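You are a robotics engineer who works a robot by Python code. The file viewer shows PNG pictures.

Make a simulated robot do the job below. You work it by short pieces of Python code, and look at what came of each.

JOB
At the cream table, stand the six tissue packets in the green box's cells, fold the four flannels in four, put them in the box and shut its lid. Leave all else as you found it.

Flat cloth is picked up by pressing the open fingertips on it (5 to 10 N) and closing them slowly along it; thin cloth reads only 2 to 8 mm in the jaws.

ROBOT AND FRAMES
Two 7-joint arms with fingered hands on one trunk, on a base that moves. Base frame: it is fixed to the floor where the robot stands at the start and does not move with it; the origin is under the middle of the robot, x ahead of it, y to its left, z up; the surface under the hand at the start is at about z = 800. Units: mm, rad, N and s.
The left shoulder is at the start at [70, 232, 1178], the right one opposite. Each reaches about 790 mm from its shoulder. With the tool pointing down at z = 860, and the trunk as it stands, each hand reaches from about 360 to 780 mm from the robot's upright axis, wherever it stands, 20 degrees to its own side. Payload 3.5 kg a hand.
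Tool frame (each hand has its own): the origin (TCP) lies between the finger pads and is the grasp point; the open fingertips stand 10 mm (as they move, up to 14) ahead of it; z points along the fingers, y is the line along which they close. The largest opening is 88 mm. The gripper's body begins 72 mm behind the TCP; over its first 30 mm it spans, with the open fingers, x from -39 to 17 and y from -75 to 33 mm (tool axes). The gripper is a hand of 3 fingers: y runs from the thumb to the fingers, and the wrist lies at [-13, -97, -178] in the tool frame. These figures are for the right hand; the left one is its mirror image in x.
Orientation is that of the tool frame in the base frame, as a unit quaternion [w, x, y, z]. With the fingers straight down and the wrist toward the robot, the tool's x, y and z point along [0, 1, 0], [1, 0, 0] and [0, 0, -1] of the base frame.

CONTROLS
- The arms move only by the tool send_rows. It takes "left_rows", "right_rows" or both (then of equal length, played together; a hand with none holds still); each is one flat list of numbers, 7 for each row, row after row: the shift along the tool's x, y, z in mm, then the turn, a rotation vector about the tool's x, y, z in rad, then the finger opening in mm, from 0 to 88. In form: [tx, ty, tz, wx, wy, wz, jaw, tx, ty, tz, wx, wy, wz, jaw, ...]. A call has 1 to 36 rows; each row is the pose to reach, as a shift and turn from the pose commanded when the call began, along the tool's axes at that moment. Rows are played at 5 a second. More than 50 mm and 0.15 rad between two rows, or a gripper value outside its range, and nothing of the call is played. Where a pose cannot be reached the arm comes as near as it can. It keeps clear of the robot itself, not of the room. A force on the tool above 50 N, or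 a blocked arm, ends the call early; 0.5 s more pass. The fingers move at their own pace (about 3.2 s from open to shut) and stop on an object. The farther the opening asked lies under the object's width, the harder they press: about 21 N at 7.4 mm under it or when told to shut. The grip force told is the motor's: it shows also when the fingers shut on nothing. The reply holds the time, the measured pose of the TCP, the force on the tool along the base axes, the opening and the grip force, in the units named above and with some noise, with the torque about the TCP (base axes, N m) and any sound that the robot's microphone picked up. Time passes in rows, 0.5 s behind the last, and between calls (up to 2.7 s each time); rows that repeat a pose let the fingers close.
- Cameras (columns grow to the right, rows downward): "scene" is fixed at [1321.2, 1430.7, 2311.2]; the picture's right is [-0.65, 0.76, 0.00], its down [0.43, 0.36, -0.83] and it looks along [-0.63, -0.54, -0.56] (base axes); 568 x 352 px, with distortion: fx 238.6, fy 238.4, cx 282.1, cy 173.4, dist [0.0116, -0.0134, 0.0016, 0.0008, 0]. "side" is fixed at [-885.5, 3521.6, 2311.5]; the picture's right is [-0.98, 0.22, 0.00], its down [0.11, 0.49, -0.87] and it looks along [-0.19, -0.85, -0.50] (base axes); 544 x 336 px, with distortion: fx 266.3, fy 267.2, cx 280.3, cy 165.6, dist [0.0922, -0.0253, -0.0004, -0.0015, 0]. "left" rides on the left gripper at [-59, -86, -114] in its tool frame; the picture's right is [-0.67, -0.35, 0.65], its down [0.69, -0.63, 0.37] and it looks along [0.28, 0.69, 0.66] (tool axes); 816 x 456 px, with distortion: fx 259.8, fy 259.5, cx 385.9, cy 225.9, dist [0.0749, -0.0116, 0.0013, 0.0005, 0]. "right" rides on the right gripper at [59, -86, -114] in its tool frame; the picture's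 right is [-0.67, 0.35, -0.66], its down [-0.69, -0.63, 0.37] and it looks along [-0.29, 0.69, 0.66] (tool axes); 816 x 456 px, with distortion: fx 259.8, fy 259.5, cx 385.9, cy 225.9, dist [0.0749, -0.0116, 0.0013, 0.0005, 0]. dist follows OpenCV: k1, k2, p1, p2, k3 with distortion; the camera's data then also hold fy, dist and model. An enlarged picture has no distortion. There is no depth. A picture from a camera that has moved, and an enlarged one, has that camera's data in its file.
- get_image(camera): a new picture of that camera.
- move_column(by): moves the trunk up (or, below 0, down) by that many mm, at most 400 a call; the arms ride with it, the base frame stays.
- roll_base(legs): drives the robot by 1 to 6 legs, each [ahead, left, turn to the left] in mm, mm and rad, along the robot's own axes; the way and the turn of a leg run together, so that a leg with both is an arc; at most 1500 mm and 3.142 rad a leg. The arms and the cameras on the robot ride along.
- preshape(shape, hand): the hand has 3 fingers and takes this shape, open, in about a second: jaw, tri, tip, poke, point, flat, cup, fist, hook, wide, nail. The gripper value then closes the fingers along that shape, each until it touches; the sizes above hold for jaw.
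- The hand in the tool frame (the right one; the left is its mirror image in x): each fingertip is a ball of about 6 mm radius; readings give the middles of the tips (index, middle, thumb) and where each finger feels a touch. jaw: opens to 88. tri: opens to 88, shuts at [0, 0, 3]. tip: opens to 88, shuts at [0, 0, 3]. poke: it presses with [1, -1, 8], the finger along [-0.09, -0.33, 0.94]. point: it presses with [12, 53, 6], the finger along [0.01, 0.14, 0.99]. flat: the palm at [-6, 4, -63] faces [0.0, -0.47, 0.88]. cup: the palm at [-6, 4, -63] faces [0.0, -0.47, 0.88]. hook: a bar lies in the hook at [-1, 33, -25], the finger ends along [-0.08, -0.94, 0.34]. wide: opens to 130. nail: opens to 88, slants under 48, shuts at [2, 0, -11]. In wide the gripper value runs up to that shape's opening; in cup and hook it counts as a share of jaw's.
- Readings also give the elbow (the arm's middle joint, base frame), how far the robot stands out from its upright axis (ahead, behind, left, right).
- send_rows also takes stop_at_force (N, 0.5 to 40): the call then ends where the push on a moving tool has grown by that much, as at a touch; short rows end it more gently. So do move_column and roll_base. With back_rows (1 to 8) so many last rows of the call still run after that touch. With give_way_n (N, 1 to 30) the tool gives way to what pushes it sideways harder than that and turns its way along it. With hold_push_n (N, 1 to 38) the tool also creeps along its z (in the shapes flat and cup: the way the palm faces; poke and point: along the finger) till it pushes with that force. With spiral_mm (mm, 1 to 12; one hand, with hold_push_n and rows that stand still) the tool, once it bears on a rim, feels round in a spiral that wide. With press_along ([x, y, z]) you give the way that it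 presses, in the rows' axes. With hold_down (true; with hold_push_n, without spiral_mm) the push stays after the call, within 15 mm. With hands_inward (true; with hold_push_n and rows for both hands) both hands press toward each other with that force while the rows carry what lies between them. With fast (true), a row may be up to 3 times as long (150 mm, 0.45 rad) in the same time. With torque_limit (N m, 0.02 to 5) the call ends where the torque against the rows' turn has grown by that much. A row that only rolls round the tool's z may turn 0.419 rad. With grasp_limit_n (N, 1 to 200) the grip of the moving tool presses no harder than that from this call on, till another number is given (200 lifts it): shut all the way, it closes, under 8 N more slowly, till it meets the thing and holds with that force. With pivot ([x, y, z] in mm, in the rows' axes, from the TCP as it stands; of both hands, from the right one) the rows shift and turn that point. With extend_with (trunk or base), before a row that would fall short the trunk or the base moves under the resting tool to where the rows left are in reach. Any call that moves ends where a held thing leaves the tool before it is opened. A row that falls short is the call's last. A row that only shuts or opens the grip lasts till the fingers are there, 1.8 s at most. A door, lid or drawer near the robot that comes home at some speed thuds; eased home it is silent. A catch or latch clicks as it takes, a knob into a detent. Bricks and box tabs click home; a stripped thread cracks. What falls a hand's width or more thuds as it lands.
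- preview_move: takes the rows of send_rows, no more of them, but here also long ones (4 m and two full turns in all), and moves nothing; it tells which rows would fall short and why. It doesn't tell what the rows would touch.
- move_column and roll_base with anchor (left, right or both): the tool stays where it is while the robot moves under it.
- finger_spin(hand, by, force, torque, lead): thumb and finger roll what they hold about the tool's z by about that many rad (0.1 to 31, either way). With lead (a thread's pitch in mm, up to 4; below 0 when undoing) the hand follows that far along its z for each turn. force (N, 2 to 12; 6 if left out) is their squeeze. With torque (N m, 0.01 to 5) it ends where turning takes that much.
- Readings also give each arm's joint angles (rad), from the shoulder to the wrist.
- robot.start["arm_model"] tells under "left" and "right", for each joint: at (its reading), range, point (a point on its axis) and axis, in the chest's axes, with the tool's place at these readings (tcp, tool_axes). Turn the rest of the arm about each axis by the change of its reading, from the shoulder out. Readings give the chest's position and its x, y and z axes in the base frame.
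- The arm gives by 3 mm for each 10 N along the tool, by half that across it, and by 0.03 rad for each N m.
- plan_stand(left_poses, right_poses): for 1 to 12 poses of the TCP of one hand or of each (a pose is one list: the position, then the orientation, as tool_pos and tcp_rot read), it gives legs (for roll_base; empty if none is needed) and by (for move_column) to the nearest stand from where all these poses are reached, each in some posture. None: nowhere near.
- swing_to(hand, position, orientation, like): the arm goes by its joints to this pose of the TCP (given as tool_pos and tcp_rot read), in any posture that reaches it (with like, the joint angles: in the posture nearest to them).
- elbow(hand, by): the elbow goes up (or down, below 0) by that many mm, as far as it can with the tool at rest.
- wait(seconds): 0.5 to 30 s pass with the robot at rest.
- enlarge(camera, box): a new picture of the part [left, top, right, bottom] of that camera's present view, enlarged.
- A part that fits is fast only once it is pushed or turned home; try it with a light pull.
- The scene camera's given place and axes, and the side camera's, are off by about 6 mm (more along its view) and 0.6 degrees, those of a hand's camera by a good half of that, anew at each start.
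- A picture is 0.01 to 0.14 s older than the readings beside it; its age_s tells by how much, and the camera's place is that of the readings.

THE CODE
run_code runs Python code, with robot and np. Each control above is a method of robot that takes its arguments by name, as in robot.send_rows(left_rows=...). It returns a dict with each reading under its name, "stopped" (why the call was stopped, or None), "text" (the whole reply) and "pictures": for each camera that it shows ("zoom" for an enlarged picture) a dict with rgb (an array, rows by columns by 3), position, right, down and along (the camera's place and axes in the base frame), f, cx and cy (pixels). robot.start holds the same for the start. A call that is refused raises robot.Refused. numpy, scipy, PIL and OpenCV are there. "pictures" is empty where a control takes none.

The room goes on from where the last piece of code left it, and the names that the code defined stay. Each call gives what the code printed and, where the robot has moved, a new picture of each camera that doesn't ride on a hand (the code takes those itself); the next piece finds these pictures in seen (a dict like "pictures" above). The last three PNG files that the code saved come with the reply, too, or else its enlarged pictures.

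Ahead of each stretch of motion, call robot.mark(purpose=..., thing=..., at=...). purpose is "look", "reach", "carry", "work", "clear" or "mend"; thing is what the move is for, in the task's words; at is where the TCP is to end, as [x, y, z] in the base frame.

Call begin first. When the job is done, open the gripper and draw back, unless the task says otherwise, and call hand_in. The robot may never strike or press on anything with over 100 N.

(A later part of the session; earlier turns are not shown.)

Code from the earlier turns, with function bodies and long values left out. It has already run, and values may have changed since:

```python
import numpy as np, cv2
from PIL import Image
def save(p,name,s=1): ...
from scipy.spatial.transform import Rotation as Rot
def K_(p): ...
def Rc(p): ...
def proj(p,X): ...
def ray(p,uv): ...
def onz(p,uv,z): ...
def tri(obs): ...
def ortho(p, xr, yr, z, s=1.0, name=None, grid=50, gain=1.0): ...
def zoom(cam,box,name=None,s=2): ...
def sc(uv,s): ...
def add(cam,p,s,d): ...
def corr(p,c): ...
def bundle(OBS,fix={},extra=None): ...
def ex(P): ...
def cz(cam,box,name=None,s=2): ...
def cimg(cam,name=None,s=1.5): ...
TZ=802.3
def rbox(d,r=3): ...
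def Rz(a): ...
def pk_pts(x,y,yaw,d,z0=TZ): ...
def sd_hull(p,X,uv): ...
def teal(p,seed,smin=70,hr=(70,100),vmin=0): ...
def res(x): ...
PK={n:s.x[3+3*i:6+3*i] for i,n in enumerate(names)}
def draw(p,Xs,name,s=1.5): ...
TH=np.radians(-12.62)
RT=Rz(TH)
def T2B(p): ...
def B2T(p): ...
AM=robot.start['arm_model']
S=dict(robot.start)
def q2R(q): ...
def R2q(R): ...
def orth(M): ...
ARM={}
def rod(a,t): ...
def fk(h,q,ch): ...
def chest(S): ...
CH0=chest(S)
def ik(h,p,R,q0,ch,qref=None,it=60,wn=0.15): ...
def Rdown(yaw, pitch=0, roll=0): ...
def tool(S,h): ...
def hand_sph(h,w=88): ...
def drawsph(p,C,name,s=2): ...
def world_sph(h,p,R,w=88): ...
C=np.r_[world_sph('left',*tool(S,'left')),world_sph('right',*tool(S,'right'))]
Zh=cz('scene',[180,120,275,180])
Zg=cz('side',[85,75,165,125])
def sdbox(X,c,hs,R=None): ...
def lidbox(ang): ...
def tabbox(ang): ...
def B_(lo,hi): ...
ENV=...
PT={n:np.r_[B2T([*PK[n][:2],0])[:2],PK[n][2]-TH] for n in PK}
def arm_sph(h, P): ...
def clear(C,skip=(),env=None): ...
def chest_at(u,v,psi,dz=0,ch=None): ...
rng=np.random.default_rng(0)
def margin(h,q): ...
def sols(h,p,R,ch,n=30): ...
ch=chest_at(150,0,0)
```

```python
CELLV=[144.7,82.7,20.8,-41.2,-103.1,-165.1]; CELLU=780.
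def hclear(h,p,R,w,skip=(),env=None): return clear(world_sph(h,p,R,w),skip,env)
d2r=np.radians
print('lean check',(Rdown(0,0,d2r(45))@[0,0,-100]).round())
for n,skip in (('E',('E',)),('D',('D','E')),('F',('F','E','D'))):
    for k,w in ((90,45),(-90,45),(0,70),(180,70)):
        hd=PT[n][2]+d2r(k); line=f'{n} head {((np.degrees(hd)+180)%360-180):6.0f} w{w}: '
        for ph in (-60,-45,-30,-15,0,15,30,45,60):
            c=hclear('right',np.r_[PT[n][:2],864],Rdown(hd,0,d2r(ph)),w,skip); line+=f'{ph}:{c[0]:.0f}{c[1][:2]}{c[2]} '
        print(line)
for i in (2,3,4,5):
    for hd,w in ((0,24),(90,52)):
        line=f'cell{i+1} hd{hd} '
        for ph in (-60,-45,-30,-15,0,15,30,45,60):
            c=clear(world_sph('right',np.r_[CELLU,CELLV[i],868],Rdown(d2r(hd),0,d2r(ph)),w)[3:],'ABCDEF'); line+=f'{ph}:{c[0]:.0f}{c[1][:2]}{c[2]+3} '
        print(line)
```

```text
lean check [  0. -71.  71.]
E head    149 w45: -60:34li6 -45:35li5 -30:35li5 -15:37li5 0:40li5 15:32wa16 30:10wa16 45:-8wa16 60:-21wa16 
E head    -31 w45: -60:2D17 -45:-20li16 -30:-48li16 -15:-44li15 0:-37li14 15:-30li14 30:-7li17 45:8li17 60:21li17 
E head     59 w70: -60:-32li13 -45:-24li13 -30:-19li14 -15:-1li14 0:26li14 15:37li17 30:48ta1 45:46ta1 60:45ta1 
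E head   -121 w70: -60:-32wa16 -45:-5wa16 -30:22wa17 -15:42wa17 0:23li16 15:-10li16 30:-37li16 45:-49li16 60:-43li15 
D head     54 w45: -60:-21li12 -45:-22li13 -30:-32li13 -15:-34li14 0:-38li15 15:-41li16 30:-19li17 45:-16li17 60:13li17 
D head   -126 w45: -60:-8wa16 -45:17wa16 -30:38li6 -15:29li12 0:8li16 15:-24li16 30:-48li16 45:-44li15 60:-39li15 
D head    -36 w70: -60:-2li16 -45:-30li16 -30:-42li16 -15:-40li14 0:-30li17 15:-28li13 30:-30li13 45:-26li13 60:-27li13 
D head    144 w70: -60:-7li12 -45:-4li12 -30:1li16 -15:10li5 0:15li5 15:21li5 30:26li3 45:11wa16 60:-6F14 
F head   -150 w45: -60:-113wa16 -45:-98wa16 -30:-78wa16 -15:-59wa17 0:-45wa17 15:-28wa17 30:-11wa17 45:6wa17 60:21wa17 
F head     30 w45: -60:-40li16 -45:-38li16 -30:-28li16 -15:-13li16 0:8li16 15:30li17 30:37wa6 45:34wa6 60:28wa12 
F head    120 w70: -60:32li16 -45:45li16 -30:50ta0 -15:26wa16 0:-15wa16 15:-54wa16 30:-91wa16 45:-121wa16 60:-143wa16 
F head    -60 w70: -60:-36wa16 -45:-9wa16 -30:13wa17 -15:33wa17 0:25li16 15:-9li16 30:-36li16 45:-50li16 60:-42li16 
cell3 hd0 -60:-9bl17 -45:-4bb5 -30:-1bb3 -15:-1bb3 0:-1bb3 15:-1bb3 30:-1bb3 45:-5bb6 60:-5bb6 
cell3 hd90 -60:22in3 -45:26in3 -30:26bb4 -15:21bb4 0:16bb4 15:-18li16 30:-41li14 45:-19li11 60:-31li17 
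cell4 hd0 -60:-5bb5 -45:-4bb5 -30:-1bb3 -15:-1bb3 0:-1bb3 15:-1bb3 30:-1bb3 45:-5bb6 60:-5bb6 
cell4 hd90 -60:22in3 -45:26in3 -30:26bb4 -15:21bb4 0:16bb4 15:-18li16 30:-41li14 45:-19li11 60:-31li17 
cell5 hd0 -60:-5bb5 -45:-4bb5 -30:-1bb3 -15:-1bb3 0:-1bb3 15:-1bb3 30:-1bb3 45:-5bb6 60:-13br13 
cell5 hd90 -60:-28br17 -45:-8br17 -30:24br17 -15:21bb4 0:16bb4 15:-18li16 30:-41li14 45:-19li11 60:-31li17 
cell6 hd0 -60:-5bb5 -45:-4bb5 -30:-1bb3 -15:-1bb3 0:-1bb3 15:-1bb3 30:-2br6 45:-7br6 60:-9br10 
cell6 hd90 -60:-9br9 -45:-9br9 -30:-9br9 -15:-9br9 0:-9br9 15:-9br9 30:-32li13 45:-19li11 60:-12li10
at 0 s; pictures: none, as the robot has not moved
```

```python
QN={'right':np.array([0.85,0.34,-0.29,1.42,0.77,-1.67,0.97]),'left':np.array([0.85,0.34,-0.29,1.42,0.77,-1.67,0.97])}
def family(h,p,R,ch,q0=None,step=.12,n=22):
    q,e,er,P=ik(h,p,R,QN[h] if q0 is None else q0,ch)
    if e>1 or er>.01: return []
    out=[(q,P)]
    for sg in(1,-1):
        qq=q.copy(); prev=None
        for i in range(n):
            pc,Rc_,P,AX=fk(h,qq,ch); J=np.r_[np.cross(AX,pc-P).T/300,AX.T]; nv=np.linalg.svd(J)[2][-1]
            if prev is None: nv=nv*sg*np.sign(nv[2])
            elif nv@prev<0: nv=-nv
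            prev=nv; q2,e,er,P=ik(h,p,R,qq+nv*step*2,ch,it=10)
            if e>1 or er>.01 or margin(h,q2)<.04: break
            qq=q2
            if sg>0: out.append((qq,P))
            else: out.insert(0,(qq,P))
    return out
poses={'E':(np.r_[PT['E'][:2],864],Rdown(d2r(59))),'c5':(np.r_[CELLU,CELLV[4],868],Rdown(d2r(90))),
 'D':(np.r_[PT['D'][:2],864],Rdown(d2r(144))),'c3':(np.r_[CELLU,CELLV[2],868],Rdown(d2r(90))),
 'F':(np.r_[PT['F'][:2],864],Rdown(d2r(29.6),0,d2r(35))),'c4':(np.r_[CELLU,CELLV[3],868],Rdown(0,0,d2r(35)))}
for st in [(600,-675,90),(540,-690,80)]:
    ch=chest_at(st[0],st[1],d2r(st[2])); print('stand',st)
    for n,(p,R) in poses.items():
        fam=family('right',p,R,ch); print(n,len(fam))
        for q,P in fam[::3]: print('   ',q.round(2),P[3].round(),round(margin('right',q),2),clear(arm_sph('right',P),'ABCDEF'))
```

```text
stand (600, -675, 90)
E 23
    [ 1.97  1.16 -2.43  2.1   0.99 -1.09  2.6 ] [1022. -387. 1271.] 0.13 (40.2, 'wall', 5)
    [ 1.6   1.34 -1.94  2.11  1.07 -1.33  2.41] [1071. -418. 1213.] 0.4 (-8.7, 'wall', 5)
    [ 1.18  1.36 -1.41  2.12  1.12 -1.53  2.28] [1093. -443. 1155.] 0.4 (-31.4, 'wall', 5)
    [ 0.78  1.25 -0.89  2.1   1.14 -1.74  2.14] [1098. -470. 1085.] 0.41 (-36.3, 'wall', 5)
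    [ 0.48  0.96 -0.43  2.09  1.08 -2.    1.94] [1068. -499.  990.] 0.42 (-6.3, 'wall', 5)
    [ 0.36  0.53 -0.1   2.08  0.88 -2.19  1.6 ] [ 983. -519.  903.] 0.43 (70.7, 'lid', 10)
    [ 0.37  0.14  0.16  2.08  0.57 -2.17  1.16] [ 878. -519.  868.] 0.43 (53.7, 'table', 5)
    [ 0.47 -0.19  0.41  2.09  0.24 -2.    0.72] [ 782. -505.  877.] 0.21 (49.5, 'table', 5)
c5 21
    [ 2.04  0.74 -2.44  1.73  0.94 -0.58  2.19] [ 909. -328. 1276.] 0.12 (32.8, 'lid', 10)
    [ 1.76  0.94 -2.01  1.74  1.08 -0.88  1.88] [ 975. -339. 1219.] 0.56 (17.6, 'lid', 9)
    [ 1.4   1.   -1.5   1.74  1.11 -1.16  1.68] [1012. -357. 1144.] 0.77 (9.9, 'lid', 9)
    [ 1.04  0.89 -0.99  1.73  1.09 -1.44  1.5 ] [1015. -382. 1059.] 0.78 (11.3, 'lid', 9)
    [ 0.78  0.62 -0.53  1.72  0.97 -1.72  1.27] [ 972. -411.  970.] 0.79 (19.0, 'lid', 10)
    [ 0.65  0.24 -0.14  1.71  0.73 -1.88  0.94] [ 883. -437.  911.] 0.64 (25.8, 'lid', 10)
    [ 0.67 -0.13  0.21  1.71  0.41 -1.87  0.54] [ 784. -450.  904.] 0.27 (34.9, 'lid', 10)
D 30
    [ 1.51  1.13 -1.82  1.25  2.71 -0.69 -0.89] [1036. -376. 1177.] 0.15 (25.6, 'wall', 5)
    [ 1.25  1.13 -1.36  1.25  2.34 -0.86 -0.63] [1051. -392. 1133.] 0.52 (10.8, 'wall', 5)
    [ 0.99  1.03 -0.86  1.24  2.05 -1.13 -0.44] [1050. -406. 1077.] 0.82 (12.5, 'wall', 5)
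    [ 0.82  0.82 -0.37  1.23  1.79 -1.47 -0.33] [1021. -412. 1015.] 1.07 (41.1, 'wall', 5)
    [ 0.78  0.52  0.09  1.23  1.54 -1.85 -0.3 ] [ 961. -406.  967.] 0.92 (51.8, 'lid', 10)
    [ 0.87  0.22  0.55  1.23  1.24 -2.17 -0.37] [ 883. -386.  956.] 0.62 (34.2, 'lid', 9)
    [ 1.07  0.02  1.01  1.25  0.86 -2.3  -0.59] [ 819. -360.  983.] 0.42 (5.5, 'lid', 8)
    [ 1.29 -0.07  1.43  1.25  0.42 -2.23 -0.89] [ 782. -338. 1029.] 0.33 (-16.5, 'lid', 8)
    [ 1.51 -0.06  1.82  1.25 -0.01 -2.04 -1.2 ] [ 768. -320. 1081.] 0.35 (-28.2, 'lid', 8)
    [ 1.71  0.04  2.2   1.24 -0.44 -1.79 -1.48] [ 775. -307. 1137.] 0.37 (-33.5, 'lid', 8)
c3 30
    [ 1.85  0.53 -2.41  1.    1.95 -0.41  1.06] [ 863. -303. 1207.] 0.16 (29.7, 'lid', 8)
    [ 1.67  0.66 -1.93  1.01  1.58 -0.69  1.16] [ 906. -308. 1171.] 0.64 (0.6, 'lid', 7)
    [ 1.42  0.68 -1.38  1.01  1.32 -0.98  1.11] [ 929. -319. 1116.] 0.97 (-12.3, 'lid', 7)
    [ 1.19  0.56 -0.83  1.    1.06 -1.23  0.99] [ 920. -334. 1055.] 0.97 (-17.7, 'lid', 8)
    [ 1.06  0.34 -0.31  0.99  0.75 -1.4   0.78] [ 879. -347. 1007.] 0.74 (-7.7, 'lid', 8)
    [ 1.04  0.09  0.18  0.99  0.38 -1.46  0.52] [ 820. -356.  989.] 0.49 (14.5, 'lid', 8)
    [ 1.14 -0.13  0.66  1.    0.01 -1.39  0.24] [ 763. -358. 1002.] 0.28 (35.9, 'lid', 10)
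    [ 1.32 -0.26  1.16  1.01 -0.35 -1.24 -0.03] [ 722. -354. 1036.] 0.14 (41.0, 'lid', 10)
    [ 1.55 -0.29  1.67  1.01 -0.68 -1.05 -0.28] [ 700. -346. 1082.] 0.11 (44.6, 'lid', 10)
    [ 1.76 -0.22  2.17  1.   -1.02 -0.82 -0.48] [ 700. -334. 1132.] 0.18 (46.3, 'lid', 10)
F 29
    [ 1.58  1.11 -2.11  1.31  0.79 -0.61  2.88] [1030. -372. 1186.] 0.12 (31.6, 'wall', 5)
    [ 1.28  1.17 -1.57  1.31  0.84 -0.78  2.58] [1058. -399. 1138.] 0.42 (4.2, 'wall', 5)
    [ 0.96  1.1  -1.01  1.31  0.82 -0.95  2.32] [1064. -421. 1079.] 0.68 (-2.1, 'wall', 5)
    [ 0.73  0.89 -0.47  1.29  0.71 -1.12  2.03] [1041. -437. 1010.] 0.97 (20.8, 'wall', 5)
    [ 0.66  0.58  0.01  1.29  0.52 -1.24  1.69] [ 981. -437.  951.] 0.98 (74.6, 'lid', 10)
    [ 0.73  0.26  0.46  1.29  0.27 -1.26  1.3 ] [ 902. -419.  929.] 0.66 (61.7, 'lid', 9)
    [ 0.91  0.02  0.92  1.31  0.03 -1.19  0.91] [ 830. -388.  949.] 0.42 (40.0, 'lid', 9)
    [ 1.17 -0.1   1.39  1.31 -0.18 -1.05  0.53] [ 784. -356.  997.] 0.31 (11.7, 'lid', 8)
    [ 1.45 -0.08  1.86  1.31 -0.35 -0.88  0.14] [ 767. -327. 1062.] 0.32 (-8.0, 'lid', 8)
    [ 1.68  0.06  2.31  1.3  -0.46 -0.68 -0.3 ] [ 781. -307. 1129.] 0.26 (-18.0, 'lid', 8)
c4 6
    [ 0.85  0.09 -0.32  1.29  0.22 -2.12  2.85] [ 822. -396.  941.] 0.15 (57.6, 'br', 9)
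    [ 0.82 -0.14 -0.    1.29 -0.24 -1.89  2.54] [ 766. -419.  933.] 0.26 (56.7, 'br', 9)
stand (540, -690, 80)
E 23
    [ 2.01  0.95 -2.49  1.83  1.   -0.78  2.38] [ 959. -436. 1276.] 0.08 (61.4, 'lid', 10)
    [ 1.7   1.15 -2.01  1.84  1.09 -1.06  2.14] [1015. -471. 1219.] 0.55 (46.8, 'wall', 5)
    [ 1.32  1.2  -1.49  1.85  1.12 -1.31  1.98] [1041. -499. 1153.] 0.67 (20.9, 'wall', 5)
    [ 0.94  1.1  -0.96  1.84  1.1  -1.55  1.83] [1042. -524. 1077.] 0.68 (20.0, 'wall', 5)
    [ 0.66  0.83 -0.48  1.82  1.   -1.81  1.61] [1005. -542.  986.] 0.69 (57.3, 'wall', 5)
    [ 0.54  0.44 -0.1   1.81  0.78 -1.98  1.28] [ 920. -544.  913.] 0.7 (72.5, 'lid', 10)
    [ 0.57  0.06  0.22  1.82  0.45 -1.96  0.88] [ 820. -527.  889.] 0.46 (70.5, 'lid', 10)
    [ 0.69 -0.25  0.55  1.82  0.13 -1.81  0.47] [ 734. -500.  909.] 0.15 (68.1, 'lid', 10)
c5 20
    [ 2.    0.59 -2.45  1.45  1.16 -0.34  1.78] [ 865. -380. 1257.] 0.12 (37.3, 'lid', 10)
    [ 1.76  0.77 -2.    1.46  1.24 -0.68  1.5 ] [ 928. -396. 1207.] 0.57 (30.3, 'lid', 10)
    [ 1.43  0.83 -1.48  1.46  1.21 -1.    1.33] [ 961. -416. 1133.] 1.05 (25.5, 'lid', 10)
    [ 1.12  0.71 -0.96  1.46  1.11 -1.31  1.16] [ 955. -437. 1051.] 1.06 (24.0, 'lid', 10)
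    [ 0.9   0.45 -0.48  1.44  0.93 -1.57  0.94] [ 904. -455.  974.] 0.85 (26.7, 'lid', 10)
    [ 0.81  0.1  -0.05  1.44  0.64 -1.71  0.63] [ 819. -463.  934.] 0.5 (33.2, 'lid', 10)
    [ 0.86 -0.22  0.37  1.44  0.31 -1.69  0.28] [ 733. -461.  941.] 0.18 (40.9, 'lid', 10)
D 25
    [ 1.42  0.73 -1.5   0.59  2.73 -1.17 -0.95] [ 938. -404. 1117.] 0.13 (33.5, 'lid', 9)
    [ 1.29  0.68 -1.    0.59  2.29 -1.31 -0.81] [ 937. -410. 1090.] 0.55 (35.9, 'lid', 9)
    [ 1.19  0.58 -0.47  0.58  1.86 -1.5  -0.72] [ 923. -410. 1064.] 0.55 (34.7, 'lid', 9)
    [ 1.16  0.43  0.05  0.58  1.44 -1.69 -0.71] [ 899. -405. 1047.] 0.54 (29.8, 'lid', 9)
    [ 1.2   0.29  0.57  0.58  0.99 -1.83 -0.77] [ 870. -395. 1046.] 0.55 (22.4, 'lid', 9)
    [ 1.31  0.19  1.08  0.59  0.52 -1.86 -0.91] [ 846. -383. 1059.] 0.56 (12.9, 'lid', 8)
    [ 1.43  0.15  1.56  0.59  0.04 -1.8  -1.08] [ 832. -373. 1082.] 0.55 (3.5, 'lid', 8)
    [ 1.56  0.18  2.03  0.59 -0.45 -1.67 -1.24] [ 831. -366. 1110.] 0.54 (-1.5, 'lid', 8)
    [ 1.66  0.27  2.48  0.59 -0.95 -1.51 -1.36] [ 842. -364. 1134.] 0.08 (-1.8, 'lid', 8)
c3 0
F 28
    [ 1.62  0.68 -2.46  0.73  1.67 -0.2   2.07] [ 925. -392. 1152.] 0.11 (45.3, 'lid', 9)
    [ 1.47  0.78 -1.9   0.74  1.34 -0.42  2.03] [ 952. -411. 1128.] 0.66 (55.7, 'lid', 9)
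    [ 1.27  0.79 -1.31  0.74  1.1  -0.62  1.87] [ 964. -427. 1090.] 0.7 (63.1, 'lid', 9)
    [ 1.1   0.69 -0.73  0.73  0.85 -0.79  1.67] [ 953. -436. 1049.] 0.69 (65.0, 'lid', 9)
    [ 1.02  0.51 -0.16  0.72  0.55 -0.91  1.43] [ 923. -434. 1017.] 0.69 (60.4, 'lid', 9)
    [ 1.04  0.32  0.38  0.72  0.23 -0.94  1.15] [ 883. -422. 1004.] 0.69 (50.6, 'lid', 9)
    [ 1.15  0.16  0.91  0.73 -0.11 -0.9   0.85] [ 846. -404. 1015.] 0.56 (38.9, 'lid', 9)
    [ 1.31  0.09  1.43  0.74 -0.43 -0.79  0.56] [ 822. -385. 1045.] 0.49 (27.4, 'lid', 8)
    [ 1.49  0.11  1.96  0.74 -0.75 -0.63  0.27] [ 817. -370. 1084.] 0.51 (17.6, 'lid', 8)
    [ 1.62  0.22  2.46  0.73 -1.1  -0.43  0.01] [ 832. -364. 1121.] 0.1 (15.5, 'lid', 8)
c4 9
    [ 1.13  0.22 -0.74  1.01  0.57 -1.9   2.95] [ 824. -404. 1008.] 0.05 (75.0, 'br', 10)
    [ 1.02  0.03 -0.32  1.    0.11 -1.82  2.68] [ 780. -422.  976.] 0.33 (68.6, 'br', 9)
    [ 0.99 -0.19  0.07  1.   -0.35 -1.63  2.41] [ 729. -435.  970.] 0.21 (67.6, 'br', 9)
at 0 s; pictures: none, as the robot has not moved
```

```python
def band(h,p,R,ch,w,skip,q0=None):
    fam=family(h,p,R,ch,q0,step=.1,n=25)
    if not fam and q0 is None: fam=family(h,p,R,ch,np.array([0.9,0.1,-0.2,1.3,0.1,-1.8,2.4]),step=.1,n=25)
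    s=''
    for q,P in fam[::2]:
        if P[3][2]>1180: continue
        s+=f' [{P[3][0]:.0f},{P[3][2]:.0f} c{clear(arm_sph(h,P),skip)[0]:.0f} m{margin(h,q):.1f}]'
    return f'hand {clear(world_sph(h,p,R,w)[3:],skip)}'+s
poses={'D':(np.r_[PT['D'][:2],864],Rdown(d2r(144)),70),'c5':(np.r_[CELLU,CELLV[4],868],Rdown(d2r(90)),52),
 'Ft':(np.r_[PT['F'][:2],864],Rdown(d2r(29.6),d2r(5),d2r(25)),45),'c4t':(np.r_[CELLU,CELLV[3],868],Rdown(0,d2r(5),d2r(25)),24),
 'Fw':(np.r_[PT['F'][:2],864],Rdown(d2r(119.6),d2r(0),d2r(-25)),70),'c3w':(np.r_[CELLU,CELLV[2],868],Rdown(d2r(90),d2r(0),d2r(-25)),52),
 'Et':(np.r_[PT['E'][:2],864],Rdown(d2r(149),d2r(10),d2r(-10)),45),'c6t':(np.r_[CELLU,CELLV[5],868],Rdown(0,d2r(10),d2r(-10)),24)}
for st in [(560,-680,88),(520,-680,80)]:
    ch=chest_at(st[0],st[1],d2r(st[2])); print('stand',st)
    for n,(p,R,w) in poses.items(): print(n,band('right',p,R,ch,w,'ABCDEF'))
```

```text
stand (560, -680, 88)
D hand (14.8, 'lid', 2) [1000,1161 c45 m0.1] [1007,1138 c49 m0.3] [1010,1112 c52 m0.5] [1008,1084 c52 m0.7] [998,1054 c52 m0.9] [980,1025 c52 m1.0] [954,1000 c49 m1.0] [921,983 c42 m0.9] [885,977 c33 m0.8] [850,982 c21 m0.6] [820,997 c6 m0.5] [799,1018 c-7 m0.5] [784,1042 c-16 m0.4] [776,1068 c-23 m0.4] [774,1095 c-27 m0.5] [778,1123 c-30 m0.5] [788,1151 c-31 m0.2]
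c5 hand (16.0, 'bb', 1) [980,1177 c21 m0.8] [993,1135 c19 m0.8] [996,1090 c19 m0.8] [987,1041 c20 m0.8] [963,993 c21 m0.8] [923,949 c24 m0.8] [870,920 c28 m0.7] [814,907 c32 m0.5] [760,910 c37 m0.3] [712,925 c42 m0.1]
Ft hand (33.5, 'lid', 14) [981,1174 c37 m0.5] [998,1148 c44 m0.6] [1007,1119 c48 m0.8] [1009,1088 c49 m0.9] [1003,1054 c50 m1.0] [986,1020 c50 m1.1] [960,990 c48 m1.1] [927,969 c44 m0.9] [890,958 c35 m0.8] [854,959 c25 m0.6] [821,969 c15 m0.5] [794,989 c5 m0.4] [774,1015 c-6 m0.4] [763,1045 c-14 m0.4] [760,1078 c-19 m0.4] [766,1112 c-22 m0.4] [780,1144 c-25 m0.2]
c4t hand (-0.3, 'bb', 1) [811,980 c72 m0.1] [785,967 c69 m0.3] [758,960 c67 m0.4] [730,959 c67 m0.3] [702,965 c68 m0.1] [675,977 c72 m0.0]
Fw hand (51.6, 'wall', 13) [971,1179 c52 m0.1] [979,1171 c57 m0.4] [988,1160 c60 m0.6] [997,1143 c59 m0.9] [1003,1120 c58 m0.9] [1004,1094 c58 m0.9] [998,1067 c59 m0.9] [984,1040 c60 m0.9] [963,1016 c62 m0.9] [936,999 c65 m0.9] [905,992 c56 m0.8] [875,995 c42 m0.7] [849,1008 c27 m0.6] [829,1027 c14 m0.6] [816,1052 c3 m0.6] [811,1080 c-4 m0.6] [813,1109 c-9 m0.5] [823,1136 c-10 m0.2]
c3w hand (24.6, 'bb', 1) [810,1167 c78 m0.4] [829,1146 c63 m0.7] [841,1121 c52 m0.8] [845,1093 c46 m0.8] [840,1066 c45 m0.8] [828,1043 c49 m0.7] [809,1025 c57 m0.6] [786,1014 c69 m0.5] [762,1010 c80 m0.4] [738,1013 c90 m0.3] [715,1021 c96 m0.2] [697,1035 c102 m0.2] [682,1052 c106 m0.1] [672,1072 c108 m0.1] [667,1093 c109 m0.1] [667,1113 c110 m0.1] [672,1132 c110 m0.2] [679,1147 c110 m0.1]
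Et hand (41.8, 'lid', 2) [1083,1177 c-21 m0.1] [1087,1160 c-25 m0.3] [1090,1139 c-28 m0.5] [1090,1112 c-28 m0.6] [1086,1076 c-24 m0.8] [1072,1032 c-10 m0.8] [1047,986 c15 m0.8] [1010,944 c52 m0.8] [964,912 c57 m0.8] [915,894 c62 m0.7] [867,891 c52 m0.5] [824,902 c52 m0.2]
c6t hand (1.9, 'bb', 0) [702,953 c75 m0.0] [686,958 c76 m0.1]
stand (520, -680, 80)
D hand (14.8, 'lid', 2) [931,1123 c31 m0.0] [934,1107 c33 m0.3] [932,1091 c34 m0.5] [925,1074 c34 m0.6] [915,1060 c33 m0.6] [901,1048 c30 m0.6] [885,1041 c27 m0.6] [867,1040 c22 m0.6] [851,1043 c17 m0.6] [837,1052 c10 m0.6] [826,1064 c3 m0.6] [819,1078 c-2 m0.6] [817,1094 c-6 m0.6] [818,1111 c-8 m0.5] [823,1126 c-8 m0.3]
c5 hand (16.0, 'bb', 1) [949,1166 c27 m0.9] [959,1123 c26 m1.0] [958,1077 c24 m1.0] [943,1030 c25 m1.0] [914,986 c26 m1.0] [871,951 c29 m0.8] [820,931 c33 m0.6] [768,926 c37 m0.4] [720,935 c42 m0.2] [680,954 c46 m0.1]
Ft hand (33.5, 'lid', 14) [903,1153 c19 m0.1] [919,1142 c24 m0.4] [932,1125 c30 m0.7] [938,1104 c34 m0.7] [938,1082 c36 m0.7] [932,1060 c37 m0.7] [920,1040 c36 m0.7] [903,1024 c32 m0.7] [882,1014 c28 m0.7] [861,1011 c22 m0.7] [840,1014 c16 m0.6] [822,1024 c10 m0.6] [808,1039 c5 m0.5] [799,1058 c1 m0.5] [796,1078 c-3 m0.5] [799,1099 c-6 m0.5] [807,1118 c-7 m0.2]
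c4t hand (-0.3, 'bb', 1) [806,1034 c87 m0.1] [789,1013 c81 m0.2] [767,997 c77 m0.3] [744,989 c75 m0.4] [719,986 c74 m0.3] [695,990 c75 m0.2] [672,999 c78 m0.1]
Fw hand (51.6, 'wall', 13)
c3w hand (24.6, 'bb', 1) [738,1095 c102 m0.1] [738,1095 c102 m0.1] [738,1095 c102 m0.1] [738,1095 c102 m0.1] [738,1095 c102 m0.1] [738,1095 c102 m0.1] [738,1095 c102 m0.1] [737,1096 c102 m0.1] [737,1097 c102 m0.1] [736,1098 c103 m0.1] [736,1099 c103 m0.1] [736,1100 c103 m0.1] [736,1101 c103 m0.1] [736,1102 c103 m0.1] [737,1104 c103 m0.1] [739,1104 c102 m0.1] [741,1104 c102 m0.1] [742,1103 c102 m0.1] [743,1102 c102 m0.1] [743,1101 c101 m0.1] [743,1100 c101 m0.1] [743,1099 c101 m0.1] [743,1099 c101 m0.1] [744,1098 c101 m0.1]
Et hand (41.8, 'lid', 2) [1045,1152 c17 m0.1] [1048,1128 c14 m0.3] [1047,1100 c15 m0.5] [1041,1066 c21 m0.7] [1027,1028 c35 m0.8] [1003,989 c53 m0.9] [969,954 c57 m1.0] [928,928 c61 m0.9] [884,916 c65 m0.7] [841,918 c70 m0.5] [803,935 c73 m0.2] [773,962 c76 m0.1] [757,992 c78 m0.1] [748,1019 c79 m0.1] [745,1045 c79 m0.3] [745,1073 c75 m0.3] [750,1102 c72 m0.4] [759,1132 c69 m0.3]
c6t hand (1.9, 'bb', 0) [708,971 c80 m0.1] [692,973 c81 m0.2] [673,978 c82 m0.1]
at 0 s; pictures: none, as the robot has not moved
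```

```python
PI=d2r(12)
poses={'A-l':('left',np.r_[PT['A'][:2],864],Rdown(d2r(65.5),PI),45),'A-r':('right',np.r_[PT['A'][:2],864],Rdown(d2r(65.5),PI),45),
 'B-l':('left',np.r_[PT['B'][:2],864],Rdown(d2r(-49.7),PI),45),'C-r':('right',np.r_[PT['C'][:2],864],Rdown(d2r(39),PI),45),
 'c1-l':('left',np.r_[CELLU,CELLV[0],868],Rdown(0,PI),24),'c2-l':('left',np.r_[CELLU,CELLV[1],868],Rdown(0,PI),24),'c3-r':('right',np.r_[CELLU,CELLV[2],868],Rdown(0,PI),24),'c2-r':('right',np.r_[CELLU,CELLV[1],868],Rdown(0,PI),24)}
for st in [(80,0,0),(70,-40,0),(90,-60,5)]:
    ch=chest_at(st[0],st[1],d2r(st[2])); print('stand',st)
    for n,(h,p,R,w) in poses.items(): print(n,band(h,p,R,ch,w,'ABCDEF')[:330])
```

```text
stand (80, 0, 0)
A-l hand (25.8, 'bl', 7) [350,945 c83 m0.1] [338,928 c82 m0.2] [328,915 c81 m0.3] [318,907 c80 m0.4] [308,903 c80 m0.4] [300,905 c81 m0.2] [294,913 c82 m0.1]
A-r hand (25.8, 'bl', 7) [409,1124 c96 m0.2] [411,1114 c95 m0.3] [411,1101 c94 m0.3] [408,1085 c92 m0.3] [402,1069 c90 m0.3] [392,1054 c89 m0.2] [381,1043 c88 m0.1] [369,1037 c88 m0.0]
B-l hand (65.4, 'table', 6) [304,1165 c188 m0.1] [290,1143 c185 m0.1] [274,1118 c183 m0.1] [257,1089 c180 m0.1] [236,1052 c177 m0.2] [212,1007 c173 m0.2] [188,957 c166 m0.2] [166,909 c156 m0.2] [152,873 c148 m0.2] [148,853 c142 m0.2] [154,851 c139 m0.2]
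C-r hand (65.4, 'table', 6) [213,1167 c187 m0.3] [202,1150 c185 m0.3] [188,1124 c183 m0.3] [169,1084 c179 m0.3] [150,1030 c174 m0.4] [138,973 c168 m0.4] [136,922 c158 m0.4] [146,884 c147 m0.4] [165,861 c134 m0.3] [194,855 c124 m0.3] [226,865 c116 m0.2] [259,885 c111 m0.1]
c1-l hand (3.2, 'bb', 0) [446,1159 c102 m0.7] [438,1123 c99 m1.0] [427,1084 c95 m1.1] [415,1044 c91 m1.0] [402,1008 c87 m0.9] [390,980 c78 m0.7] [379,963 c73 m0.6] [371,957 c71 m0.4] [367,963 c73 m0.2] [366,979 c77 m0.1]
c2-l hand (3.2, 'bb', 0) [454,1159 c110 m0.7] [449,1124 c107 m0.9] [440,1086 c103 m0.9] [428,1049 c96 m0.8] [414,1015 c87 m0.7] [400,990 c80 m0.6] [386,975 c76 m0.5] [375,970 c75 m0.3] [367,976 c76 m0.2] [363,990 c80 m0.1]
c3-r hand (3.2, 'bb', 0) [435,1160 c110 m0.1] [441,1148 c109 m0.4] [444,1130 c107 m0.6] [443,1108 c105 m0.6] [437,1083 c103 m0.6] [429,1060 c100 m0.5] [418,1041 c94 m0.4] [407,1028 c90 m0.3] [396,1021 c89 m0.2] [387,1021 c88 m0.2] [379,1026 c90 m0.1]
c2-r hand (3.2, 'bb', 0)
stand (70, -40, 0)
A-l hand (25.8, 'bl', 7) [377,1051 c92 m0.0] [359,1004 c88 m0.1] [343,967 c85 m0.2] [331,941 c83 m0.3] [320,923 c82 m0.4] [311,911 c81 m0.5] [304,904 c80 m0.5] [298,905 c81 m0.3] [295,912 c82 m0.2] [294,926 c83 m0.0]
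A-r hand (25.8, 'bl', 7)
B-l hand (65.4, 'table', 6) [261,1171 c188 m0.2] [250,1154 c187 m0.2] [237,1134 c185 m0.2] [222,1108 c183 m0.2] [204,1073 c180 m0.2] [183,1028 c175 m0.2] [162,975 c171 m0.2] [146,924 c162 m0.2] [140,884 c153 m0.2] [143,859 c145 m0.2] [155,851 c139 m0.2] [175,859 c136 m0.2]
C-r hand (65.4, 'table', 6) [248,1177 c188 m0.3] [237,1161 c186 m0.3] [226,1142 c184 m0.3] [212,1117 c182 m0.3] [196,1083 c179 m0.3] [177,1037 c174 m0.3] [160,983 c169 m0.3] [149,931 c159 m0.3] [149,889 c148 m0.3] [158,862 c136 m0.3] [178,854 c128 m0.3] [204,863 c124 m0.2]
c1-l hand (3.2, 'bb', 0) [434,1172 c104 m0.6] [426,1140 c101 m0.9] [417,1105 c97 m1.1] [406,1067 c93 m1.1] [395,1030 c90 m1.0] [385,999 c83 m0.9] [376,975 c76 m0.7] [370,964 c73 m0.5] [367,964 c73 m0.4] [367,974 c76 m0.3] [370,993 c81 m0.2] [375,1017 c88 m0.1] [381,1044 c94 m0.0] [389,1074 c97 m0.1] [398,1105 c100 m0.1] [407,1136 c10
c2-l hand (3.2, 'bb', 0) [441,1157 c110 m0.7] [435,1124 c106 m1.0] [426,1087 c103 m1.0] [414,1050 c97 m0.9] [402,1017 c88 m0.8] [390,991 c80 m0.7] [379,975 c76 m0.5] [371,971 c75 m0.4] [365,976 c76 m0.2] [363,990 c80 m0.1]
c3-r hand (3.2, 'bb', 0)
c2-r hand (3.2, 'bb', 0)
stand (90, -60, 5)
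A-l hand (25.8, 'bl', 7) [389,1107 c98 m0.0] [373,1059 c93 m0.1] [356,1012 c89 m0.2] [340,972 c86 m0.3] [327,944 c84 m0.3] [317,924 c82 m0.4] [309,911 c81 m0.5] [303,904 c80 m0.4] [298,904 c81 m0.3] [296,911 c81 m0.2]
A-r hand (25.8, 'bl', 7)
B-l hand (65.4, 'table', 6) [252,1179 c190 m0.2] [242,1164 c188 m0.2] [230,1146 c186 m0.2] [215,1122 c184 m0.2] [199,1091 c182 m0.2] [179,1051 c178 m0.2] [159,1001 c173 m0.2] [143,948 c168 m0.2] [135,903 c158 m0.3] [137,870 c150 m0.3] [149,853 c142 m0.3] [168,853 c136 m0.2] [192,866 c134 m0.1]
C-r hand (65.4, 'table', 6) [270,1172 c187 m0.1] [259,1156 c186 m0.2] [245,1136 c184 m0.2] [228,1107 c181 m0.2] [207,1067 c177 m0.2] [184,1016 c172 m0.2] [165,960 c165 m0.2] [154,911 c153 m0.2] [154,874 c141 m0.2] [166,853 c130 m0.2] [188,850 c124 m0.2] [217,864 c119 m0.1]
c1-l hand (3.2, 'bb', 0) [431,1174 c104 m0.5] [423,1142 c101 m0.8] [413,1106 c97 m1.1] [402,1068 c94 m1.0] [392,1031 c90 m0.9] [382,999 c83 m0.8] [374,975 c76 m0.7] [369,964 c73 m0.5] [367,964 c73 m0.3] [368,974 c76 m0.2] [372,993 c81 m0.1]
c2-l hand (3.2, 'bb', 0) [439,1160 c110 m0.6] [432,1126 c107 m0.9] [423,1088 c103 m0.9] [411,1051 c97 m0.9] [399,1016 c87 m0.8] [387,990 c80 m0.6] [377,974 c76 m0.5] [369,969 c74 m0.3] [365,974 c76 m0.2] [364,988 c80 m0.1]
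c3-r hand (3.2, 'bb', 0) [453,1160 c110 m0.2] [461,1148 c110 m0.4] [465,1129 c108 m0.5] [464,1106 c106 m0.6] [459,1081 c103 m0.5] [450,1058 c99 m0.5] [438,1039 c94 m0.4] [425,1027 c90 m0.3] [412,1020 c88 m0.2] [401,1020 c88 m0.1] [391,1025 c90 m0.0]
c2-r hand (3.2, 'bb', 0)
at 0 s; pictures: none, as the robot has not moved
```

```python
CMD={}
LOG=[]
def toolT(h,S_=None):
    p,R=tool(S_ or S,h); return B2T(p),RT.T@R
def chestT():
    p,R=chest(S); return B2T(p),RT.T@R
def baseT():
    x,y,a=S['robot x, y, heading']; return np.r_[B2T([x,y,0])[:2],a-TH]
def hpr(R):
    # heading, pitch, roll (deg) of Rdown
    M=R@np.array([[0,1,0],[1,0,0],[0,0,-1.]]); a=Rot.from_matrix(M).as_euler('ZYX',degrees=True); return np.array([a[0],-a[1],a[2]]).round(1)
def upd(r,show=True,hands=('left','right')):
    global S
    S={**S,**{k:v for k,v in r.items()}}
    LOG.append(r.get('text'))
    if show:
        print('t',r.get('time'),'stopped:',r.get('stopped'),'| base',baseT().round(3),'chest z',S['chest position'][2])
        known=set(robot.start.keys())
        for k in r:
            if k not in known: print('  ',k,':',r[k])
        for h in hands:
            p,R=toolT(h); print(' ',h,p.round(1),hpr(R),'w',S[h+'_grip_width'],'gf',S[h+'_finger_force'],'F',B2T(S[h+'_wrist_force']).round(1),'q',np.round(S[h+'_joint angles'],2),'el',B2T(S[h+'_elbow']).round())
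    return r
def resync(hs=('left','right')):
    for h in hs: CMD[h]=[*toolT(h),CMD[h][2] if h in CMD else 88.]
resync()
def mark(purpose,thing,at): robot.mark(purpose=purpose,thing=thing,at=[round(float(a)) for a in T2B(at)])
def leg_to(frm,to):
    d=Rz(-frm[2])[:2,:2]@(np.array(to[:2])-frm[:2]); th=to[2]-frm[2]
    k=1 if abs(th)<1e-6 else (th/2)/np.sin(th/2)
    a=Rz(-th/2)[:2,:2]@d*k
    return [float(a[0]),float(a[1]),float(th)]
def drive(*stands,**kw):
    cur=baseT(); legs=[]
    for s_ in stands:
        to=np.array([s_[0],s_[1],d2r(s_[2])]); legs.append(leg_to(cur,to)); cur=to
    r=upd(robot.roll_base(legs=legs,**kw)); resync(); return r
def swing(h,p,R,like):
    r=upd(robot.swing_to(hand=h,position=[float(a) for a in T2B(p)],orientation=R2q(RT@R),like=[float(a) for a in like]),hands=(h,))
    CMD[h]=[np.array(p,float),R,CMD[h][2]]; return r
mark('reach','tissue packet',np.r_[PT['B'][:2],980])
drive((90,-10,0))
pB=np.r_[PT['B'][:2],864]; RBg=Rdown(PT['B'][2]-np.pi/2,PI)
for q,P in family('left',pB+[0,0,110],RBg,chestT())[::2]: print(q.round(2),P[3].round(),round(margin('left',q),2))
print(LOG[-1])
```

```text
t 1.8 stopped: None | base [ 95.717 -11.464  -0.001] chest z 1155.5
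  left [ 546.7   81.3 1209.1] [-0.  -0.2 -0. ] w 87.6 gf 0.0 F [ 3.4  0.1 -0.5] q [ 2.11  1.09 -1.22  1.97  2.18 -1.95  1.99] el [ 379.  369. 1330.]
  right [ 515.  -382.4 1192.9] [-0.2 -0.2  0.1] w 87.6 gf 0.1 F [ 0.  -0.1 -0.1] q [ 0.53  2.29 -0.12  1.98  2.38 -1.16  0.78] el [ 141. -480. 1350.]
time: 1.8
left_tool_pos: [551.3, -40.1, 1209.1]
left_tcp_rot: [-0.001, 0.781, 0.625, -0.001]
left_wrist_force: [3.3, -0.6, -0.5]
left_ft_torque: [0.09, 0.4, -0.13]
left_grip_width: 87.6
left_finger_force: 0.0
left_shape: jaw
left_fingertips: [[-4.7, 48.6, 2.0], [9.1, 49.9, 3.6], [-0.8, -49.5, 1.1]]
left_joint angles: [2.11, 1.094, -1.22, 1.967, 2.185, -1.948, 1.99]
left_elbow: [450.0, 277.0, 1330.0]
right_tool_pos: [419.0, -485.7, 1192.9]
right_tcp_rot: [-0.002, 0.782, 0.624, 0.0]
right_wrist_force: [0.0, -0.1, -0.1]
right_ft_torque: [0.1, -0.09, 0.02]
right_grip_width: 87.6
right_finger_force: 0.1
right_shape: jaw
right_fingertips: [[4.8, 49.5, 2.2], [-8.5, 50.2, 3.3], [0.0, -49.7, 0.1]]
right_joint angles: [0.532, 2.293, -0.119, 1.977, 2.379, -1.161, 0.78]
right_elbow: [33.0, -499.0, 1350.0]
trunk travel left (down, up): [-232.0, 222.0]
robot x, y, heading: [90.9, -32.1, -0.221]
stands out: [520.0, 260.0, 440.0, 550.0]
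chest position: [101.4, -35.5, 1155.5]
chest axes: [[0.9662, -0.2196, -0.1348], [0.2217, 0.9751, 0.0013], [0.1312, -0.0312, 0.9909]]
at 2 s; pictures: scene, side
```

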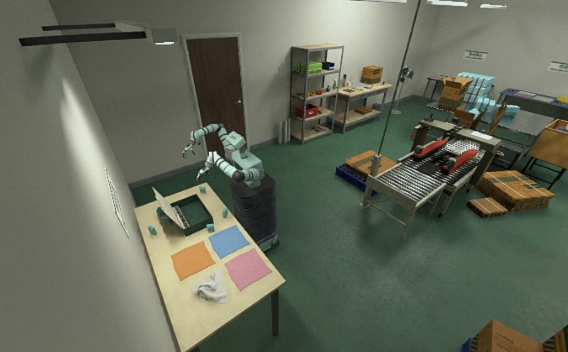

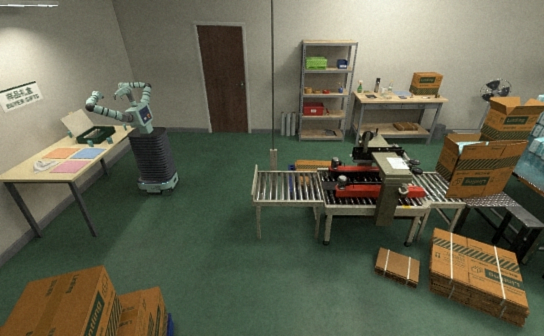

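```python
ch=chestT()
for dz in (0,110):
    print('B-r',dz,band('right',np.r_[PT['B'][:2],864+dz],Rdown(PT['B'][2]+np.pi/2,PI),ch,45,'ABCDEF'))
    print('A-l',dz,band('left',np.r_[PT['A'][:2],864+dz],Rdown(PT['A'][2]+np.pi/2,PI),ch,45,'ABCDEF'))
    print('A-r',dz,band('right',np.r_[PT['A'][:2],864+dz],Rdown(PT['A'][2]+np.pi/2,PI),ch,45,'ABCDEF'))
    print('C-r',dz,band('right',np.r_[PT['C'][:2],864+dz],Rdown(PT['C'][2]+np.pi/2,PI),ch,45,'ABCDEF'))
    print('c2-r',dz,band('right',np.r_[CELLU,CELLV[1],868+dz],Rdown(0,PI),ch,45,'ABCDEF'))
for dz in (0,20,40,60,80): print('B-l',dz,band('left',np.r_[PT['B'][:2],864+dz],Rdown(PT['B'][2]-np.pi/2,PI),ch,45,'ABCDEF')[:200])
L1=cimg('left','a.png'); R1=cimg('right','b.png')
```

```text
B-r 0 hand (59.6, 'bf', 11) [458,1114 c99 m0.1] [451,1079 c95 m0.4] [437,1042 c92 m0.6] [417,1006 c89 m0.5] [391,977 c87 m0.4] [363,958 c86 m0.2] [334,951 c87 m0.1]
A-l 0 hand (25.8, 'bl', 7) [345,926 c81 m0.1] [334,913 c77 m0.2] [325,903 c74 m0.3] [315,896 c75 m0.4] [307,895 c80 m0.3] [300,900 c80 m0.2]
A-r 0 hand (25.8, 'bl', 7) [418,1132 c96 m0.1] [421,1124 c96 m0.3] [423,1112 c94 m0.3] [422,1095 c93 m0.3] [417,1077 c91 m0.3] [408,1058 c89 m0.2] [396,1043 c88 m0.1] [382,1034 c87 m0.1]
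C-r 0 hand (65.4, 'table', 6) [230,1177 c188 m0.3] [220,1164 c187 m0.3] [209,1146 c185 m0.3] [195,1119 c182 m0.3] [176,1079 c178 m0.3] [156,1026 c173 m0.3] [142,969 c168 m0.3] [139,918 c156 m0.3] [147,880 c146 m0.3] [167,858 c132 m0.3] [194,852 c123 m0.3] [226,862 c115 m0.2] [259,883 c110 m0.1]
c2-r 0 hand (-3.3, 'bb', 0)
B-r 110 hand (130.0, 'bf', 6) [466,1174 c202 m0.1] [464,1133 c198 m0.3] [455,1090 c185 m0.5] [439,1051 c162 m0.5] [417,1018 c156 m0.4] [392,997 c144 m0.2] [366,987 c138 m0.1]
A-l 110 hand (96.0, 'bl', 6) [362,933 c85 m0.1] [357,932 c85 m0.3] [351,934 c89 m0.2] [344,941 c98 m0.1]
A-r 110 hand (96.0, 'bl', 6) [444,1168 c199 m0.4] [443,1137 c196 m0.4] [435,1107 c191 m0.4] [421,1080 c183 m0.3] [403,1062 c178 m0.1]
C-r 110 hand (129.8, 'bf', 0) [173,1128 c282 m0.2] [174,1060 c267 m0.2] [182,997 c235 m0.2] [198,946 c197 m0.2] [218,909 c158 m0.2] [241,888 c128 m0.2] [261,881 c107 m0.2]
c2-r 110 hand (36.6, 'lid', 0) [444,1174 c208 m0.5] [446,1155 c205 m0.4] [443,1135 c200 m0.4] [438,1118 c194 m0.4] [430,1104 c188 m0.3] [422,1096 c185 m0.2] [413,1092 c184 m0.1] [404,1093 c185 m0.0]
B-l 0 hand (65.4, 'table', 6) [300,1164 c187 m0.1] [285,1144 c186 m0.1] [270,1121 c183 m0.1] [253,1093 c181 m0.1] [232,1057 c178 m0.1] [208,1013 c174 m0.1] [183,962 c168 m0.1] [162,914 c158 m0.1] [149,876 c
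B-l 20 hand (83.8, 'bf', 1) [287,1166 c206 m0.1] [274,1144 c204 m0.1] [260,1118 c201 m0.1] [243,1085 c198 m0.1] [222,1041 c194 m0.1] [199,989 c188 m0.1] [179,937 c174 m0.1] [166,892 c160 m0.1] [161,862 c150 
B-l 40 hand (90.1, 'bf', 1) [243,1093 c217 m0.0] [224,1047 c212 m0.1] [205,991 c201 m0.1] [189,937 c181 m0.1] [179,892 c164 m0.1] [177,863 c152 m0.1] [182,851 c145 m0.1] [194,856 c142 m0.1]
B-l 60 hand (99.8, 'bf', 1) [197,914 c173 m0.0]
B-l 80 hand (112.0, 'bf', 1)
at 2 s; pictures: a.png, b.png
```

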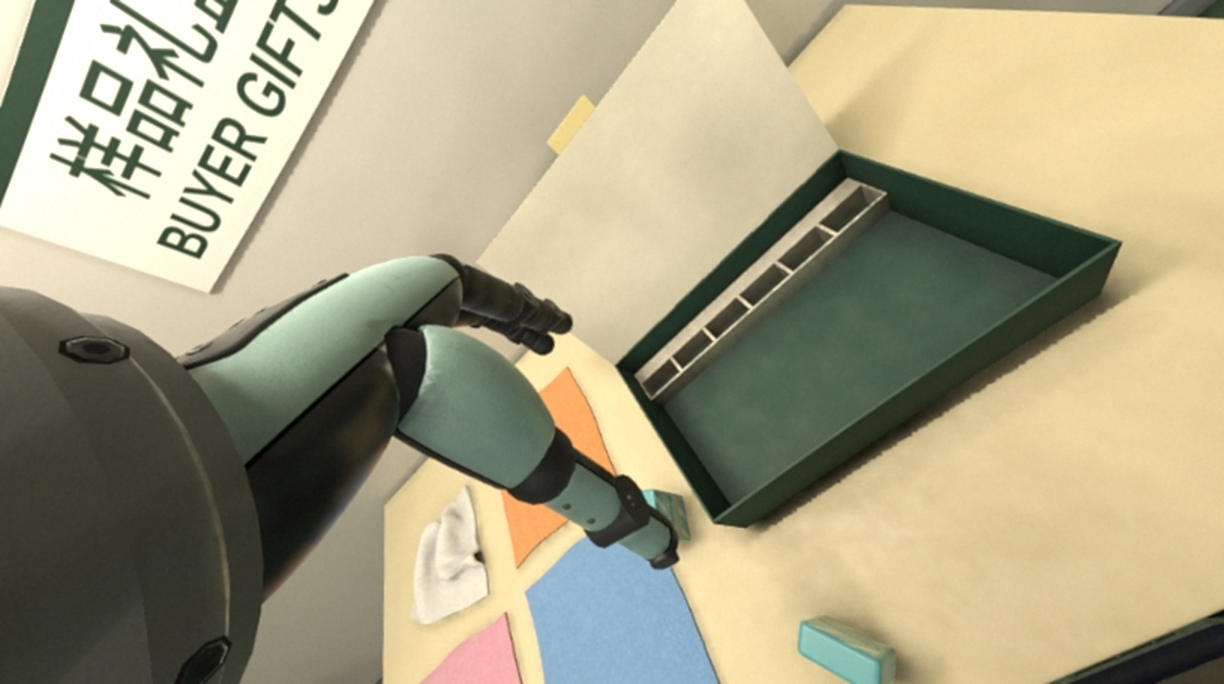

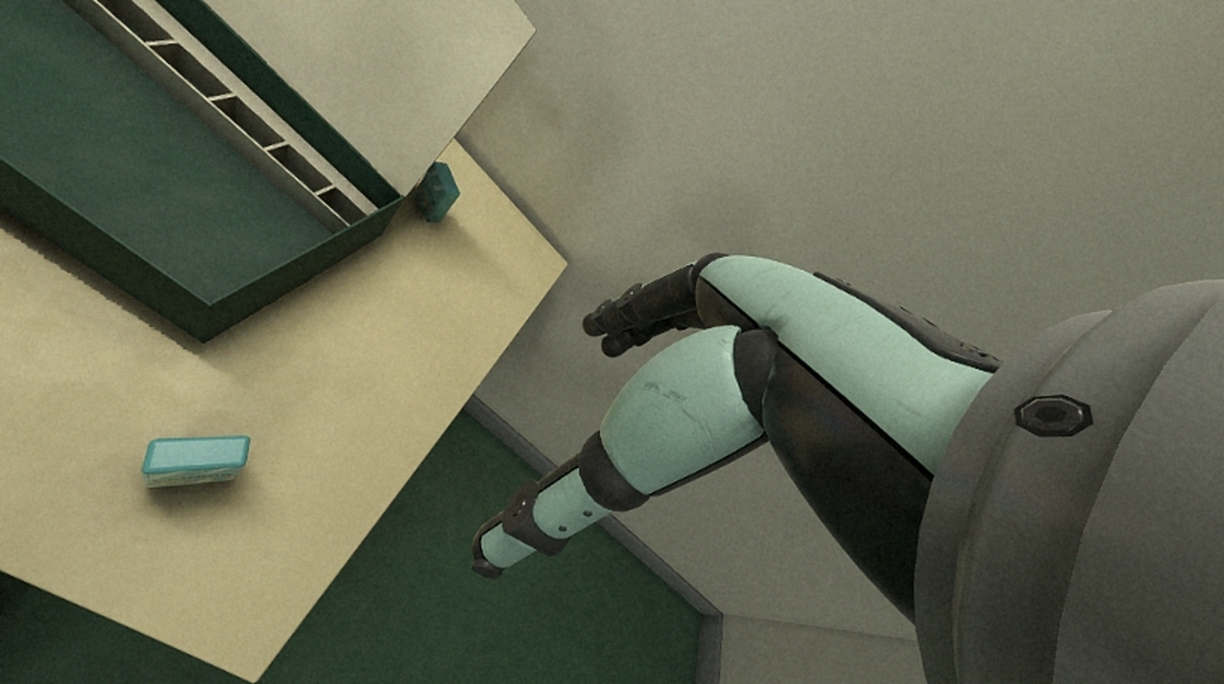

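```python
from scipy.spatial.transform import Slerp
from scipy.ndimage import gaussian_filter1d, map_coordinates
def path(h,wps,speed=35,wspeed=.12,blend=12,start=None,n=None,ease=True):
    # wps: list of (p,R,jaw[,speed]); smooth dense path -> list of poses
    p0,R0,j0=start or CMD[h]
    P=[np.array(p0,float)];Rs=[R0];J=[j0];T=[0.]
    for w in wps:
        p,R,j=w[:3]; p=P[-1] if p is None else np.array(p,float); R=Rs[-1] if R is None else R; j=J[-1] if j is None else j
        sp=w[3] if len(w)>3 else speed
        dt=max(np.linalg.norm(p-P[-1])/sp,np.linalg.norm(Rot.from_matrix(R@Rs[-1].T).as_rotvec())/wspeed,1e-3)
        P.append(p);Rs.append(R);J.append(j);T.append(T[-1]+dt)
    T=np.array(T); N=int(T[-1]*20)+2; t=np.linspace(0,T[-1],N)
    X=np.stack([np.interp(t,T,np.array(P)[:,k]) for k in range(3)],1)
    Q=Slerp(T,Rot.from_matrix(np.array(Rs)))(t).as_quat()
    for i in range(1,N):
        if Q[i]@Q[i-1]<0: Q[i]*=-1
    JJ=np.interp(t,T,J)
    pad=int(blend*1.6) if ease else 0
    A=np.c_[X,Q,JJ]
    if ease:
        A=np.pad(A,((pad,pad),(0,0)),mode='edge'); k=np.hanning(2*pad+3)[1:-1]; k/=k.sum()
        A=np.stack([np.convolve(np.pad(A[:,c],pad,mode='edge'),k,'valid') for c in range(8)],1); A=A[pad//2:len(A)-pad//2]; A[-1]=np.r_[X[-1],Q[-1],JJ[-1]]
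    n=n or max(1,int(np.ceil((len(A)-1)/20)))
    idx=np.linspace(0,len(A)-1,n+1)[1:]
    A=np.stack([np.interp(idx,np.arange(len(A)),A[:,c]) for c in range(8)],1)
    return [(a[:3],Rot.from_quat(a[3:7]).as_matrix(),float(np.clip(a[7],0,130))) for a in A]
def to_rows(h,poses):
    p0,R0,_=CMD[h]; out=[]
    for p,R,j in poses: out+=[*((p-p0)@R0),*Rot.from_matrix(R0.T@R).as_rotvec(),j]
    return [round(float(x),4) for x in out]
def simulate(h,poses,skip=(),held=None,q=None,verbose=True,env=None,ch=None):
    ch=ch or chestT(); q=np.array(S[h+'_joint angles']) if q is None else q; worst=(1e9,);wa=(1e9,);wh=(1e9,);me=0;mm=9
    for i,(p,R,j) in enumerate(poses):
        q,e,er,P=ik(h,p,R,q,ch); me=max(me,e+er*300); mm=min(mm,margin(h,q))
        c=clear(world_sph(h,p,R,max(j,0)),skip,env)+(i,); a=clear(arm_sph(h,P),skip,env)+(i,)
        worst=min(worst,c); wa=min(wa,a)
        if held is not None: wh=min(wh,clear(np.c_[held@R.T+p,np.zeros(len(held))],skip,env)+(i,))
    if verbose: print(f'sim {h}: n={len(poses)} hand',worst,'arm',wa,'held',wh,'ikerr',round(me,1),'margin',round(mm,2),'q',q.round(2),'el',P[3].round())
    return q
def prev(**hp):
    r=robot.preview_move(**{h+'_rows':to_rows(h,p[:36]) for h,p in hp.items()}); print('preview:',r['text'].split('\n')[0][:400], '' if len(hp)==1 else [l[:300] for l in r['text'].split('\n')[1:] if 'short' in l]); return r
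def send(left=None,right=None,show=True,**kw):
    hp={h:p for h,p in(('left',left),('right',right)) if p is not None}
    n=max(len(p) for p in hp.values())
    for h in hp: hp[h]=list(hp[h])+[hp[h][-1]]*(n-len(hp[h]))
    assert n<=36,n
    r=upd(getattr(robot,'send_rows')(**{h+'_rows':to_rows(h,p) for h,p in hp.items()},**kw),show,tuple(hp))
    for h,p in hp.items():
        pm,Rm=toolT(h)
        if r['stopped'] or 'hold_push_n' in kw or 'give_way_n' in kw or np.linalg.norm(pm-p[-1][0])>6: CMD[h]=[pm,Rm,p[-1][2]]; 
        else: CMD[h]=[np.array(p[-1][0]),p[-1][1],p[-1][2]]
        if show: print('   off target',(pm-p[-1][0]).round(1),Rot.from_matrix(Rm@p[-1][1].T).as_rotvec().round(3))
    return r
RBg=Rdown(PT['B'][2]-np.pi/2,PI,d2r(-8)); pB=np.r_[PT['B'][:2],865]
axB=np.array([np.cos(PT['B'][2]),np.sin(PT['B'][2]),0])
preB=pB+axB*45+[0,0,70]
fam=family('left',preB,RBg,chestT())
for q,P in fam[::2]: print(q.round(2),P[3].round(),round(margin('left',q),2))
```

```text
[ 2.01  1.53 -2.37  2.28  0.57 -0.    1.1 ] [ 297.  475. 1272.] 0.2
[ 2.01  1.53 -2.37  2.28  0.91 -0.    0.76] [ 297.  476. 1272.] 0.2
[ 2.    1.54 -2.36  2.28  1.25 -0.01  0.42] [ 296.  476. 1271.] 0.21
[ 1.95  1.56 -2.29  2.29  1.5  -0.04  0.17] [ 293.  480. 1265.] 0.23
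[ 1.67  1.62 -1.95  2.3   1.57 -0.18  0.14] [ 280.  494. 1239.] 0.22
[ 1.37  1.64 -1.6   2.3   1.6  -0.29  0.15] [ 271.  503. 1216.] 0.21
[ 1.06  1.62 -1.25  2.3   1.63 -0.39  0.16] [ 262.  510. 1192.] 0.21
[ 0.77  1.57 -0.9   2.29  1.65 -0.53  0.18] [ 252.  515. 1162.] 0.22
[ 0.52  1.45 -0.57  2.28  1.67 -0.72  0.21] [ 241.  516. 1118.] 0.24
[ 0.35  1.24 -0.3   2.27  1.69 -1.    0.24] [ 229.  504. 1055.] 0.25
[ 0.28  0.98 -0.1   2.26  1.72 -1.33  0.29] [222. 472. 987.] 0.25
[ 0.27  0.7   0.05  2.26  1.76 -1.68  0.34] [223. 419. 928.] 0.25
[ 0.3   0.44  0.18  2.26  1.82 -2.05  0.42] [231. 354. 889.] 0.25
[ 0.35  0.2   0.31  2.27  1.92 -2.41  0.53] [245. 290. 871.] 0.25
[ 0.41  0.04  0.41  2.27  2.09 -2.76  0.7 ] [258. 241. 869.] 0.1
at 2 s; pictures: none, as the robot has not moved
```

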